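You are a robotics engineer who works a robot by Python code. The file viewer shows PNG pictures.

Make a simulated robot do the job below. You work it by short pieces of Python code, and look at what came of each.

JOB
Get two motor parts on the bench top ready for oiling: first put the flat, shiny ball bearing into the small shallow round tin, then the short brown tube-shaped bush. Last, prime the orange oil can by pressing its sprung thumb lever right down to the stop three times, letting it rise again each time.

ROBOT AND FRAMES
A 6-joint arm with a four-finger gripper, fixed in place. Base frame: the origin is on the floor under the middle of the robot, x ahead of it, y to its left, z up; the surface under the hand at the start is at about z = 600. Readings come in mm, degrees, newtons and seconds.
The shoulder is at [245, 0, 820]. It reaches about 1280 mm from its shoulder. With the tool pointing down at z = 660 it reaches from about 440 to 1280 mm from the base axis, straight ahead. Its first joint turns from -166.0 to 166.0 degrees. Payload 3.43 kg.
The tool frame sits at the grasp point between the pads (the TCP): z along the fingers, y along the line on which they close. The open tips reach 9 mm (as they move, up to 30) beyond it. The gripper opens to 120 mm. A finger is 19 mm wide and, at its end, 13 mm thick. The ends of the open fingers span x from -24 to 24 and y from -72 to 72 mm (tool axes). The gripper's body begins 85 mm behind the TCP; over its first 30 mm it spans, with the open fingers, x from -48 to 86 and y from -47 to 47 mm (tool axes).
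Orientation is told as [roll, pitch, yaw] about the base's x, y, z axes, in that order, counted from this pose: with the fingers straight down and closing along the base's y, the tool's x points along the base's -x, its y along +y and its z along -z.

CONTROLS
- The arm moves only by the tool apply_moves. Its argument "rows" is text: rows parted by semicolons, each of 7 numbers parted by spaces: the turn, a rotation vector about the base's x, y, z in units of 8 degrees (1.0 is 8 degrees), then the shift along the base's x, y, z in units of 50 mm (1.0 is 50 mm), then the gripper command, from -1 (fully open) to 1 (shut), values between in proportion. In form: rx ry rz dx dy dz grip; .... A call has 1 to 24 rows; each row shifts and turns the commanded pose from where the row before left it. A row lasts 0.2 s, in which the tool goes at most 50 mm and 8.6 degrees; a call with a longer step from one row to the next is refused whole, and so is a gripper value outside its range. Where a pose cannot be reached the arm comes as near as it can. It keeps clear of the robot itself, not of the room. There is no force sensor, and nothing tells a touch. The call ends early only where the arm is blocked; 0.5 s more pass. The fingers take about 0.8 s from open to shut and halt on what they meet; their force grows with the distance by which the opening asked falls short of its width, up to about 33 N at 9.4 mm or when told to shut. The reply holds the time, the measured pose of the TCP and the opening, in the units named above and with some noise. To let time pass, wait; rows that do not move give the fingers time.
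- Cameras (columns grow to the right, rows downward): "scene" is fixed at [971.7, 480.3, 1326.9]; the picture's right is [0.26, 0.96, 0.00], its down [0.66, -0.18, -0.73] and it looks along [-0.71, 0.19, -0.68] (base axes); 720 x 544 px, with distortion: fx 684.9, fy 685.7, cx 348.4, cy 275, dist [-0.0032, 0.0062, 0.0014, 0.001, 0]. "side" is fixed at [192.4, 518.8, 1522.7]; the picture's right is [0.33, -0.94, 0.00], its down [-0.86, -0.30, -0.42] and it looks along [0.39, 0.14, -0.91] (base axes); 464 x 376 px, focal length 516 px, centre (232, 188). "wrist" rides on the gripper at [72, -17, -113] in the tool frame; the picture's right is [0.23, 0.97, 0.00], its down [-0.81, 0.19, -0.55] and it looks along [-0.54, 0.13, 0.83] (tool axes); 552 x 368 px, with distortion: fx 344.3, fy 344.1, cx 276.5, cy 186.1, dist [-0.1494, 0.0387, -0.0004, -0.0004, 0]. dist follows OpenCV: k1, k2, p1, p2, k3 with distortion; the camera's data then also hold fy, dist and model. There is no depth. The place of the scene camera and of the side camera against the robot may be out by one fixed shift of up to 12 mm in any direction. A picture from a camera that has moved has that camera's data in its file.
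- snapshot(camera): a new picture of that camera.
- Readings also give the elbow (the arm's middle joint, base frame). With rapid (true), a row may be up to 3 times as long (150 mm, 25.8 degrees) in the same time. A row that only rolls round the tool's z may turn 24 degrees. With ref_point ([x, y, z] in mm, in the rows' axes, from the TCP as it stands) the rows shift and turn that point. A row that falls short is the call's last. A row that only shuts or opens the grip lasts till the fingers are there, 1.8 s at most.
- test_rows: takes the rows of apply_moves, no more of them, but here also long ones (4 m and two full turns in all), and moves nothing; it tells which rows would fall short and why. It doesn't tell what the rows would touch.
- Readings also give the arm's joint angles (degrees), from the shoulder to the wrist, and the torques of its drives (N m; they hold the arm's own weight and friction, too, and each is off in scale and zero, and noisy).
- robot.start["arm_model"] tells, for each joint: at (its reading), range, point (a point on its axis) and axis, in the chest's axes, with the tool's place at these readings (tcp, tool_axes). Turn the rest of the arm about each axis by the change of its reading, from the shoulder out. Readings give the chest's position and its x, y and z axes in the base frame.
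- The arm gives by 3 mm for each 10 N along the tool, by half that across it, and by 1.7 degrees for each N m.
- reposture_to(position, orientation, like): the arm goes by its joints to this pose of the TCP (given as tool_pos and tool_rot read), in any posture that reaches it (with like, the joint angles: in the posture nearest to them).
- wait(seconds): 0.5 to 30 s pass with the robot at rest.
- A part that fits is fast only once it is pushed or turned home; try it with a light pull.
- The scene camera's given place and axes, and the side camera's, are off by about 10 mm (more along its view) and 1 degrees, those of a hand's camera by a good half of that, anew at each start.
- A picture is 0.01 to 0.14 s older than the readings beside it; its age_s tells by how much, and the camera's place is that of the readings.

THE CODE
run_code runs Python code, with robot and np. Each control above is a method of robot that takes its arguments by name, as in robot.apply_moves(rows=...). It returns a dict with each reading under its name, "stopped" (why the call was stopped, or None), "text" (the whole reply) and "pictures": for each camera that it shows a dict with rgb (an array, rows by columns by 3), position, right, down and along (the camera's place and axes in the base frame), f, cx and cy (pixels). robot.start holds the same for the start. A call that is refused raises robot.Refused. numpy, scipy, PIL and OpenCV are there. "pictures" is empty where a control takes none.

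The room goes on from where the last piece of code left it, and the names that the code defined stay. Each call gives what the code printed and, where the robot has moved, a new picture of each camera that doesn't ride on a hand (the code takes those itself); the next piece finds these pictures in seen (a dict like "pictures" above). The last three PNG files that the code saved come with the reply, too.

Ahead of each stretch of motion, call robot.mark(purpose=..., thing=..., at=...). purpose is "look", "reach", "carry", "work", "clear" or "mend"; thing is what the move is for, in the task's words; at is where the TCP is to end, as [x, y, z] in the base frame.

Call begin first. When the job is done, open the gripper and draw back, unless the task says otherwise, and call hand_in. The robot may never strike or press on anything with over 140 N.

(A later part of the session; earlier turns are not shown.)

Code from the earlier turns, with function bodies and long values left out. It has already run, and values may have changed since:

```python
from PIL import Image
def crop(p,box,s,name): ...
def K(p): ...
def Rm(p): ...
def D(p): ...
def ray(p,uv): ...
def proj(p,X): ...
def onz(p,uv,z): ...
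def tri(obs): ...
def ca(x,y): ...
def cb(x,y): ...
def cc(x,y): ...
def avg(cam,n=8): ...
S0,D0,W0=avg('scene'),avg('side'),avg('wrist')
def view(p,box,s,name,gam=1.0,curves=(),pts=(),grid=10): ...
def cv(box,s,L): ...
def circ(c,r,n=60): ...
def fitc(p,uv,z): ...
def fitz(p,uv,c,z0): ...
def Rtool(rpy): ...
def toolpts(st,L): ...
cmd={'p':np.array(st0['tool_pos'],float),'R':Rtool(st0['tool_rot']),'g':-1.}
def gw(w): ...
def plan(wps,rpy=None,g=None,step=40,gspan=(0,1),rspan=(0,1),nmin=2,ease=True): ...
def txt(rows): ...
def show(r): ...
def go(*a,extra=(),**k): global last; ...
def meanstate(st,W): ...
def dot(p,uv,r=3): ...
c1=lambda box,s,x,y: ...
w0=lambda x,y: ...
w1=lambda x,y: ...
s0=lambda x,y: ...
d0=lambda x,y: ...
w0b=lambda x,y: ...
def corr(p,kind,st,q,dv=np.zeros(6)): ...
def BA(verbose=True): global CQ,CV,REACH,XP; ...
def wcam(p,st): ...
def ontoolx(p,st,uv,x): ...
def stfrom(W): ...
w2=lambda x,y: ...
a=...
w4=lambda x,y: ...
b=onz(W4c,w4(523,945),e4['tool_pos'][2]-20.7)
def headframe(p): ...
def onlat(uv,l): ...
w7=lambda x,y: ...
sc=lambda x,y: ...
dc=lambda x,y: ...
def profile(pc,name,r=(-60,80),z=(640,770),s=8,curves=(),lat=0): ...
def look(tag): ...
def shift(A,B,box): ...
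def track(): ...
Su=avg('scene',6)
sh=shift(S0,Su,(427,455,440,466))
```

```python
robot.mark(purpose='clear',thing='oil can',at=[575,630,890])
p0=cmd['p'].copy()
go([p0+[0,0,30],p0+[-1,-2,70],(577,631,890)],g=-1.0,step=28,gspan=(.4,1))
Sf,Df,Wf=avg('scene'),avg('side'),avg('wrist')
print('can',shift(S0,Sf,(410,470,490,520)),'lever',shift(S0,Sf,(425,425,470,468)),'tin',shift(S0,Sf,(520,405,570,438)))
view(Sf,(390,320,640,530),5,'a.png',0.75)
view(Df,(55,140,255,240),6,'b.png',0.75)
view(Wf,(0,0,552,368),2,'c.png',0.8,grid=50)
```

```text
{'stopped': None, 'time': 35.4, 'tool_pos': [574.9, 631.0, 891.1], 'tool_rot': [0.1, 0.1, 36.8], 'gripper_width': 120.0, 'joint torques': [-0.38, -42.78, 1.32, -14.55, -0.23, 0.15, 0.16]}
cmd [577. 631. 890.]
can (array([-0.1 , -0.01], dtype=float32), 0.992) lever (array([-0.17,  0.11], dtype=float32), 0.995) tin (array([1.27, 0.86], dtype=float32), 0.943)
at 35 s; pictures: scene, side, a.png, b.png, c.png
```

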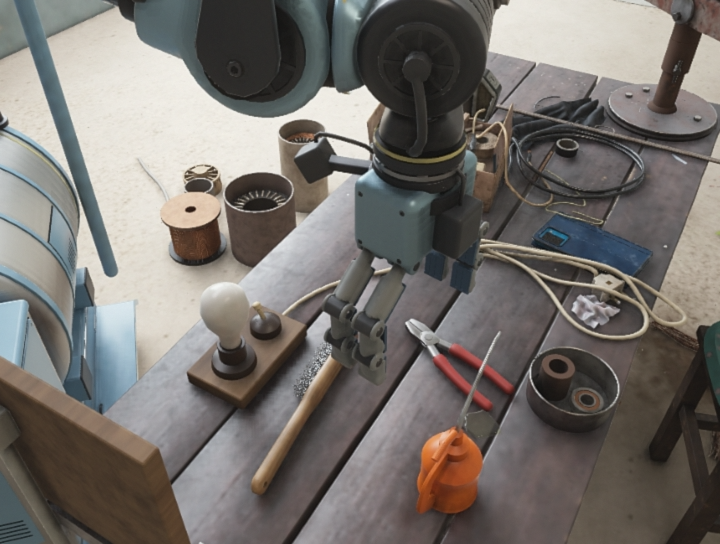

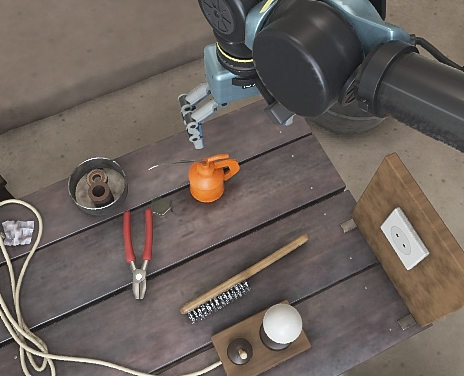

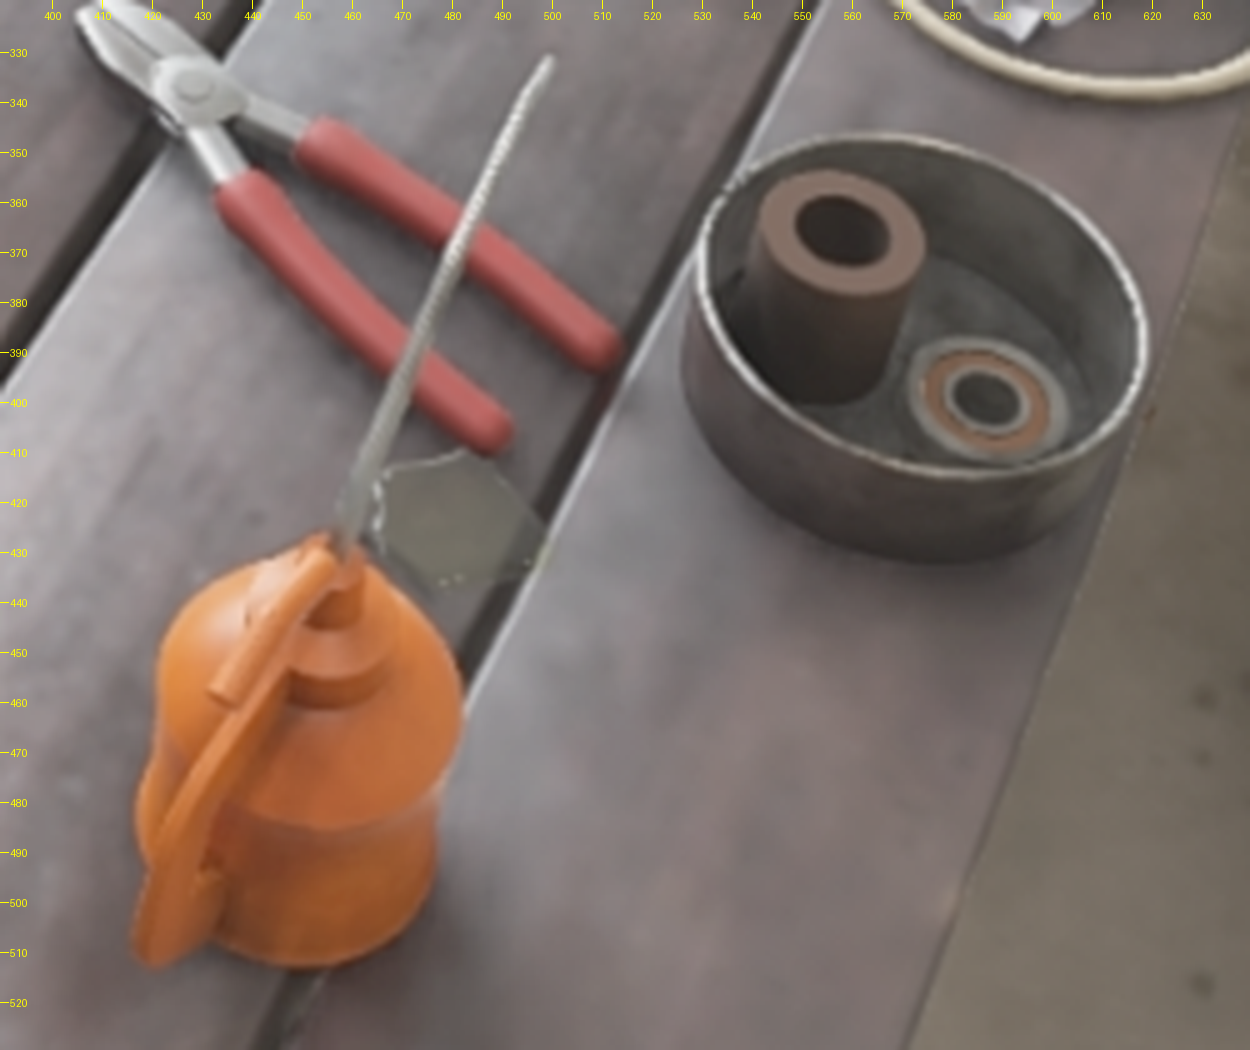

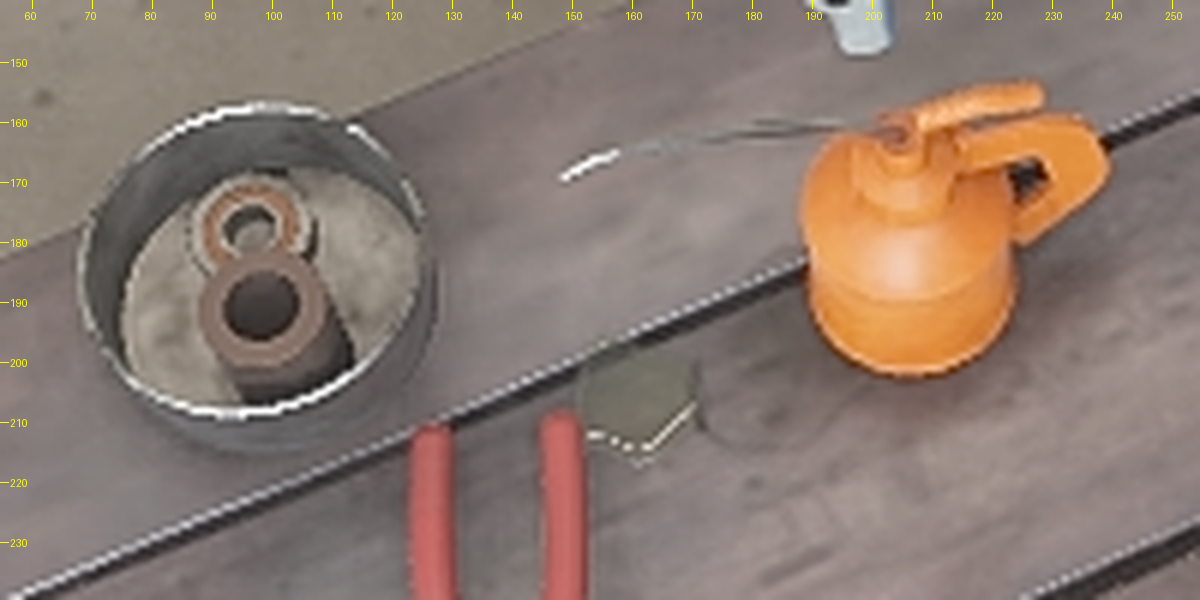

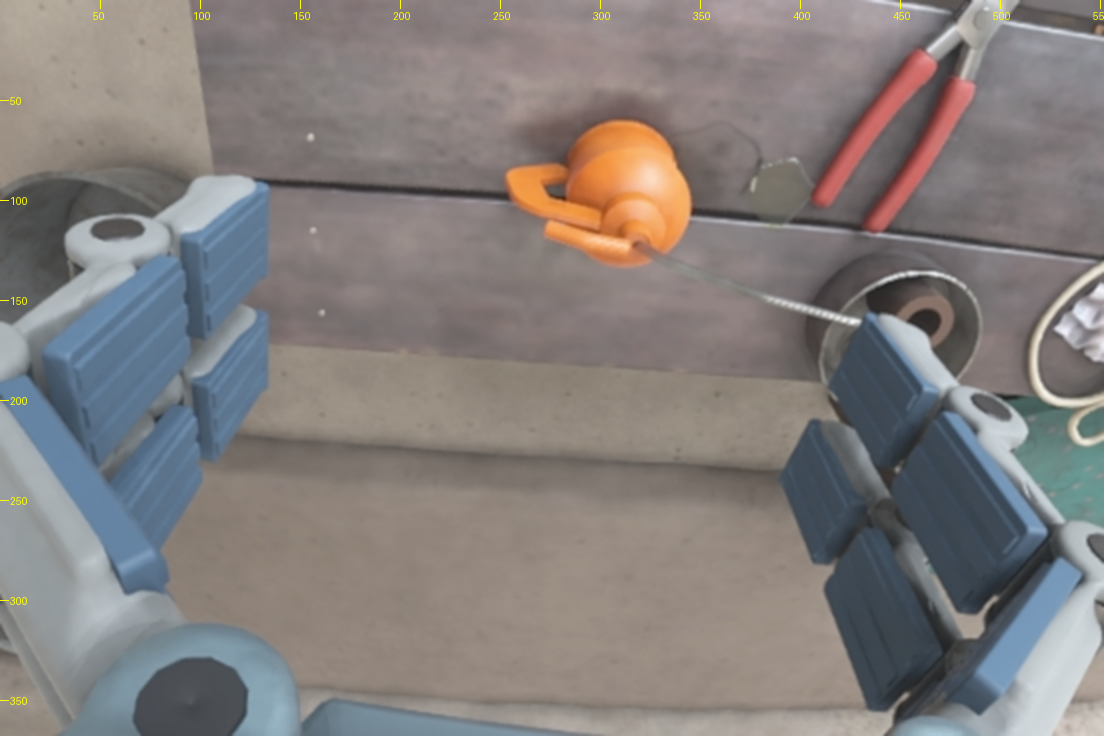

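Request:
hand_in()

```text
Handed in.
```

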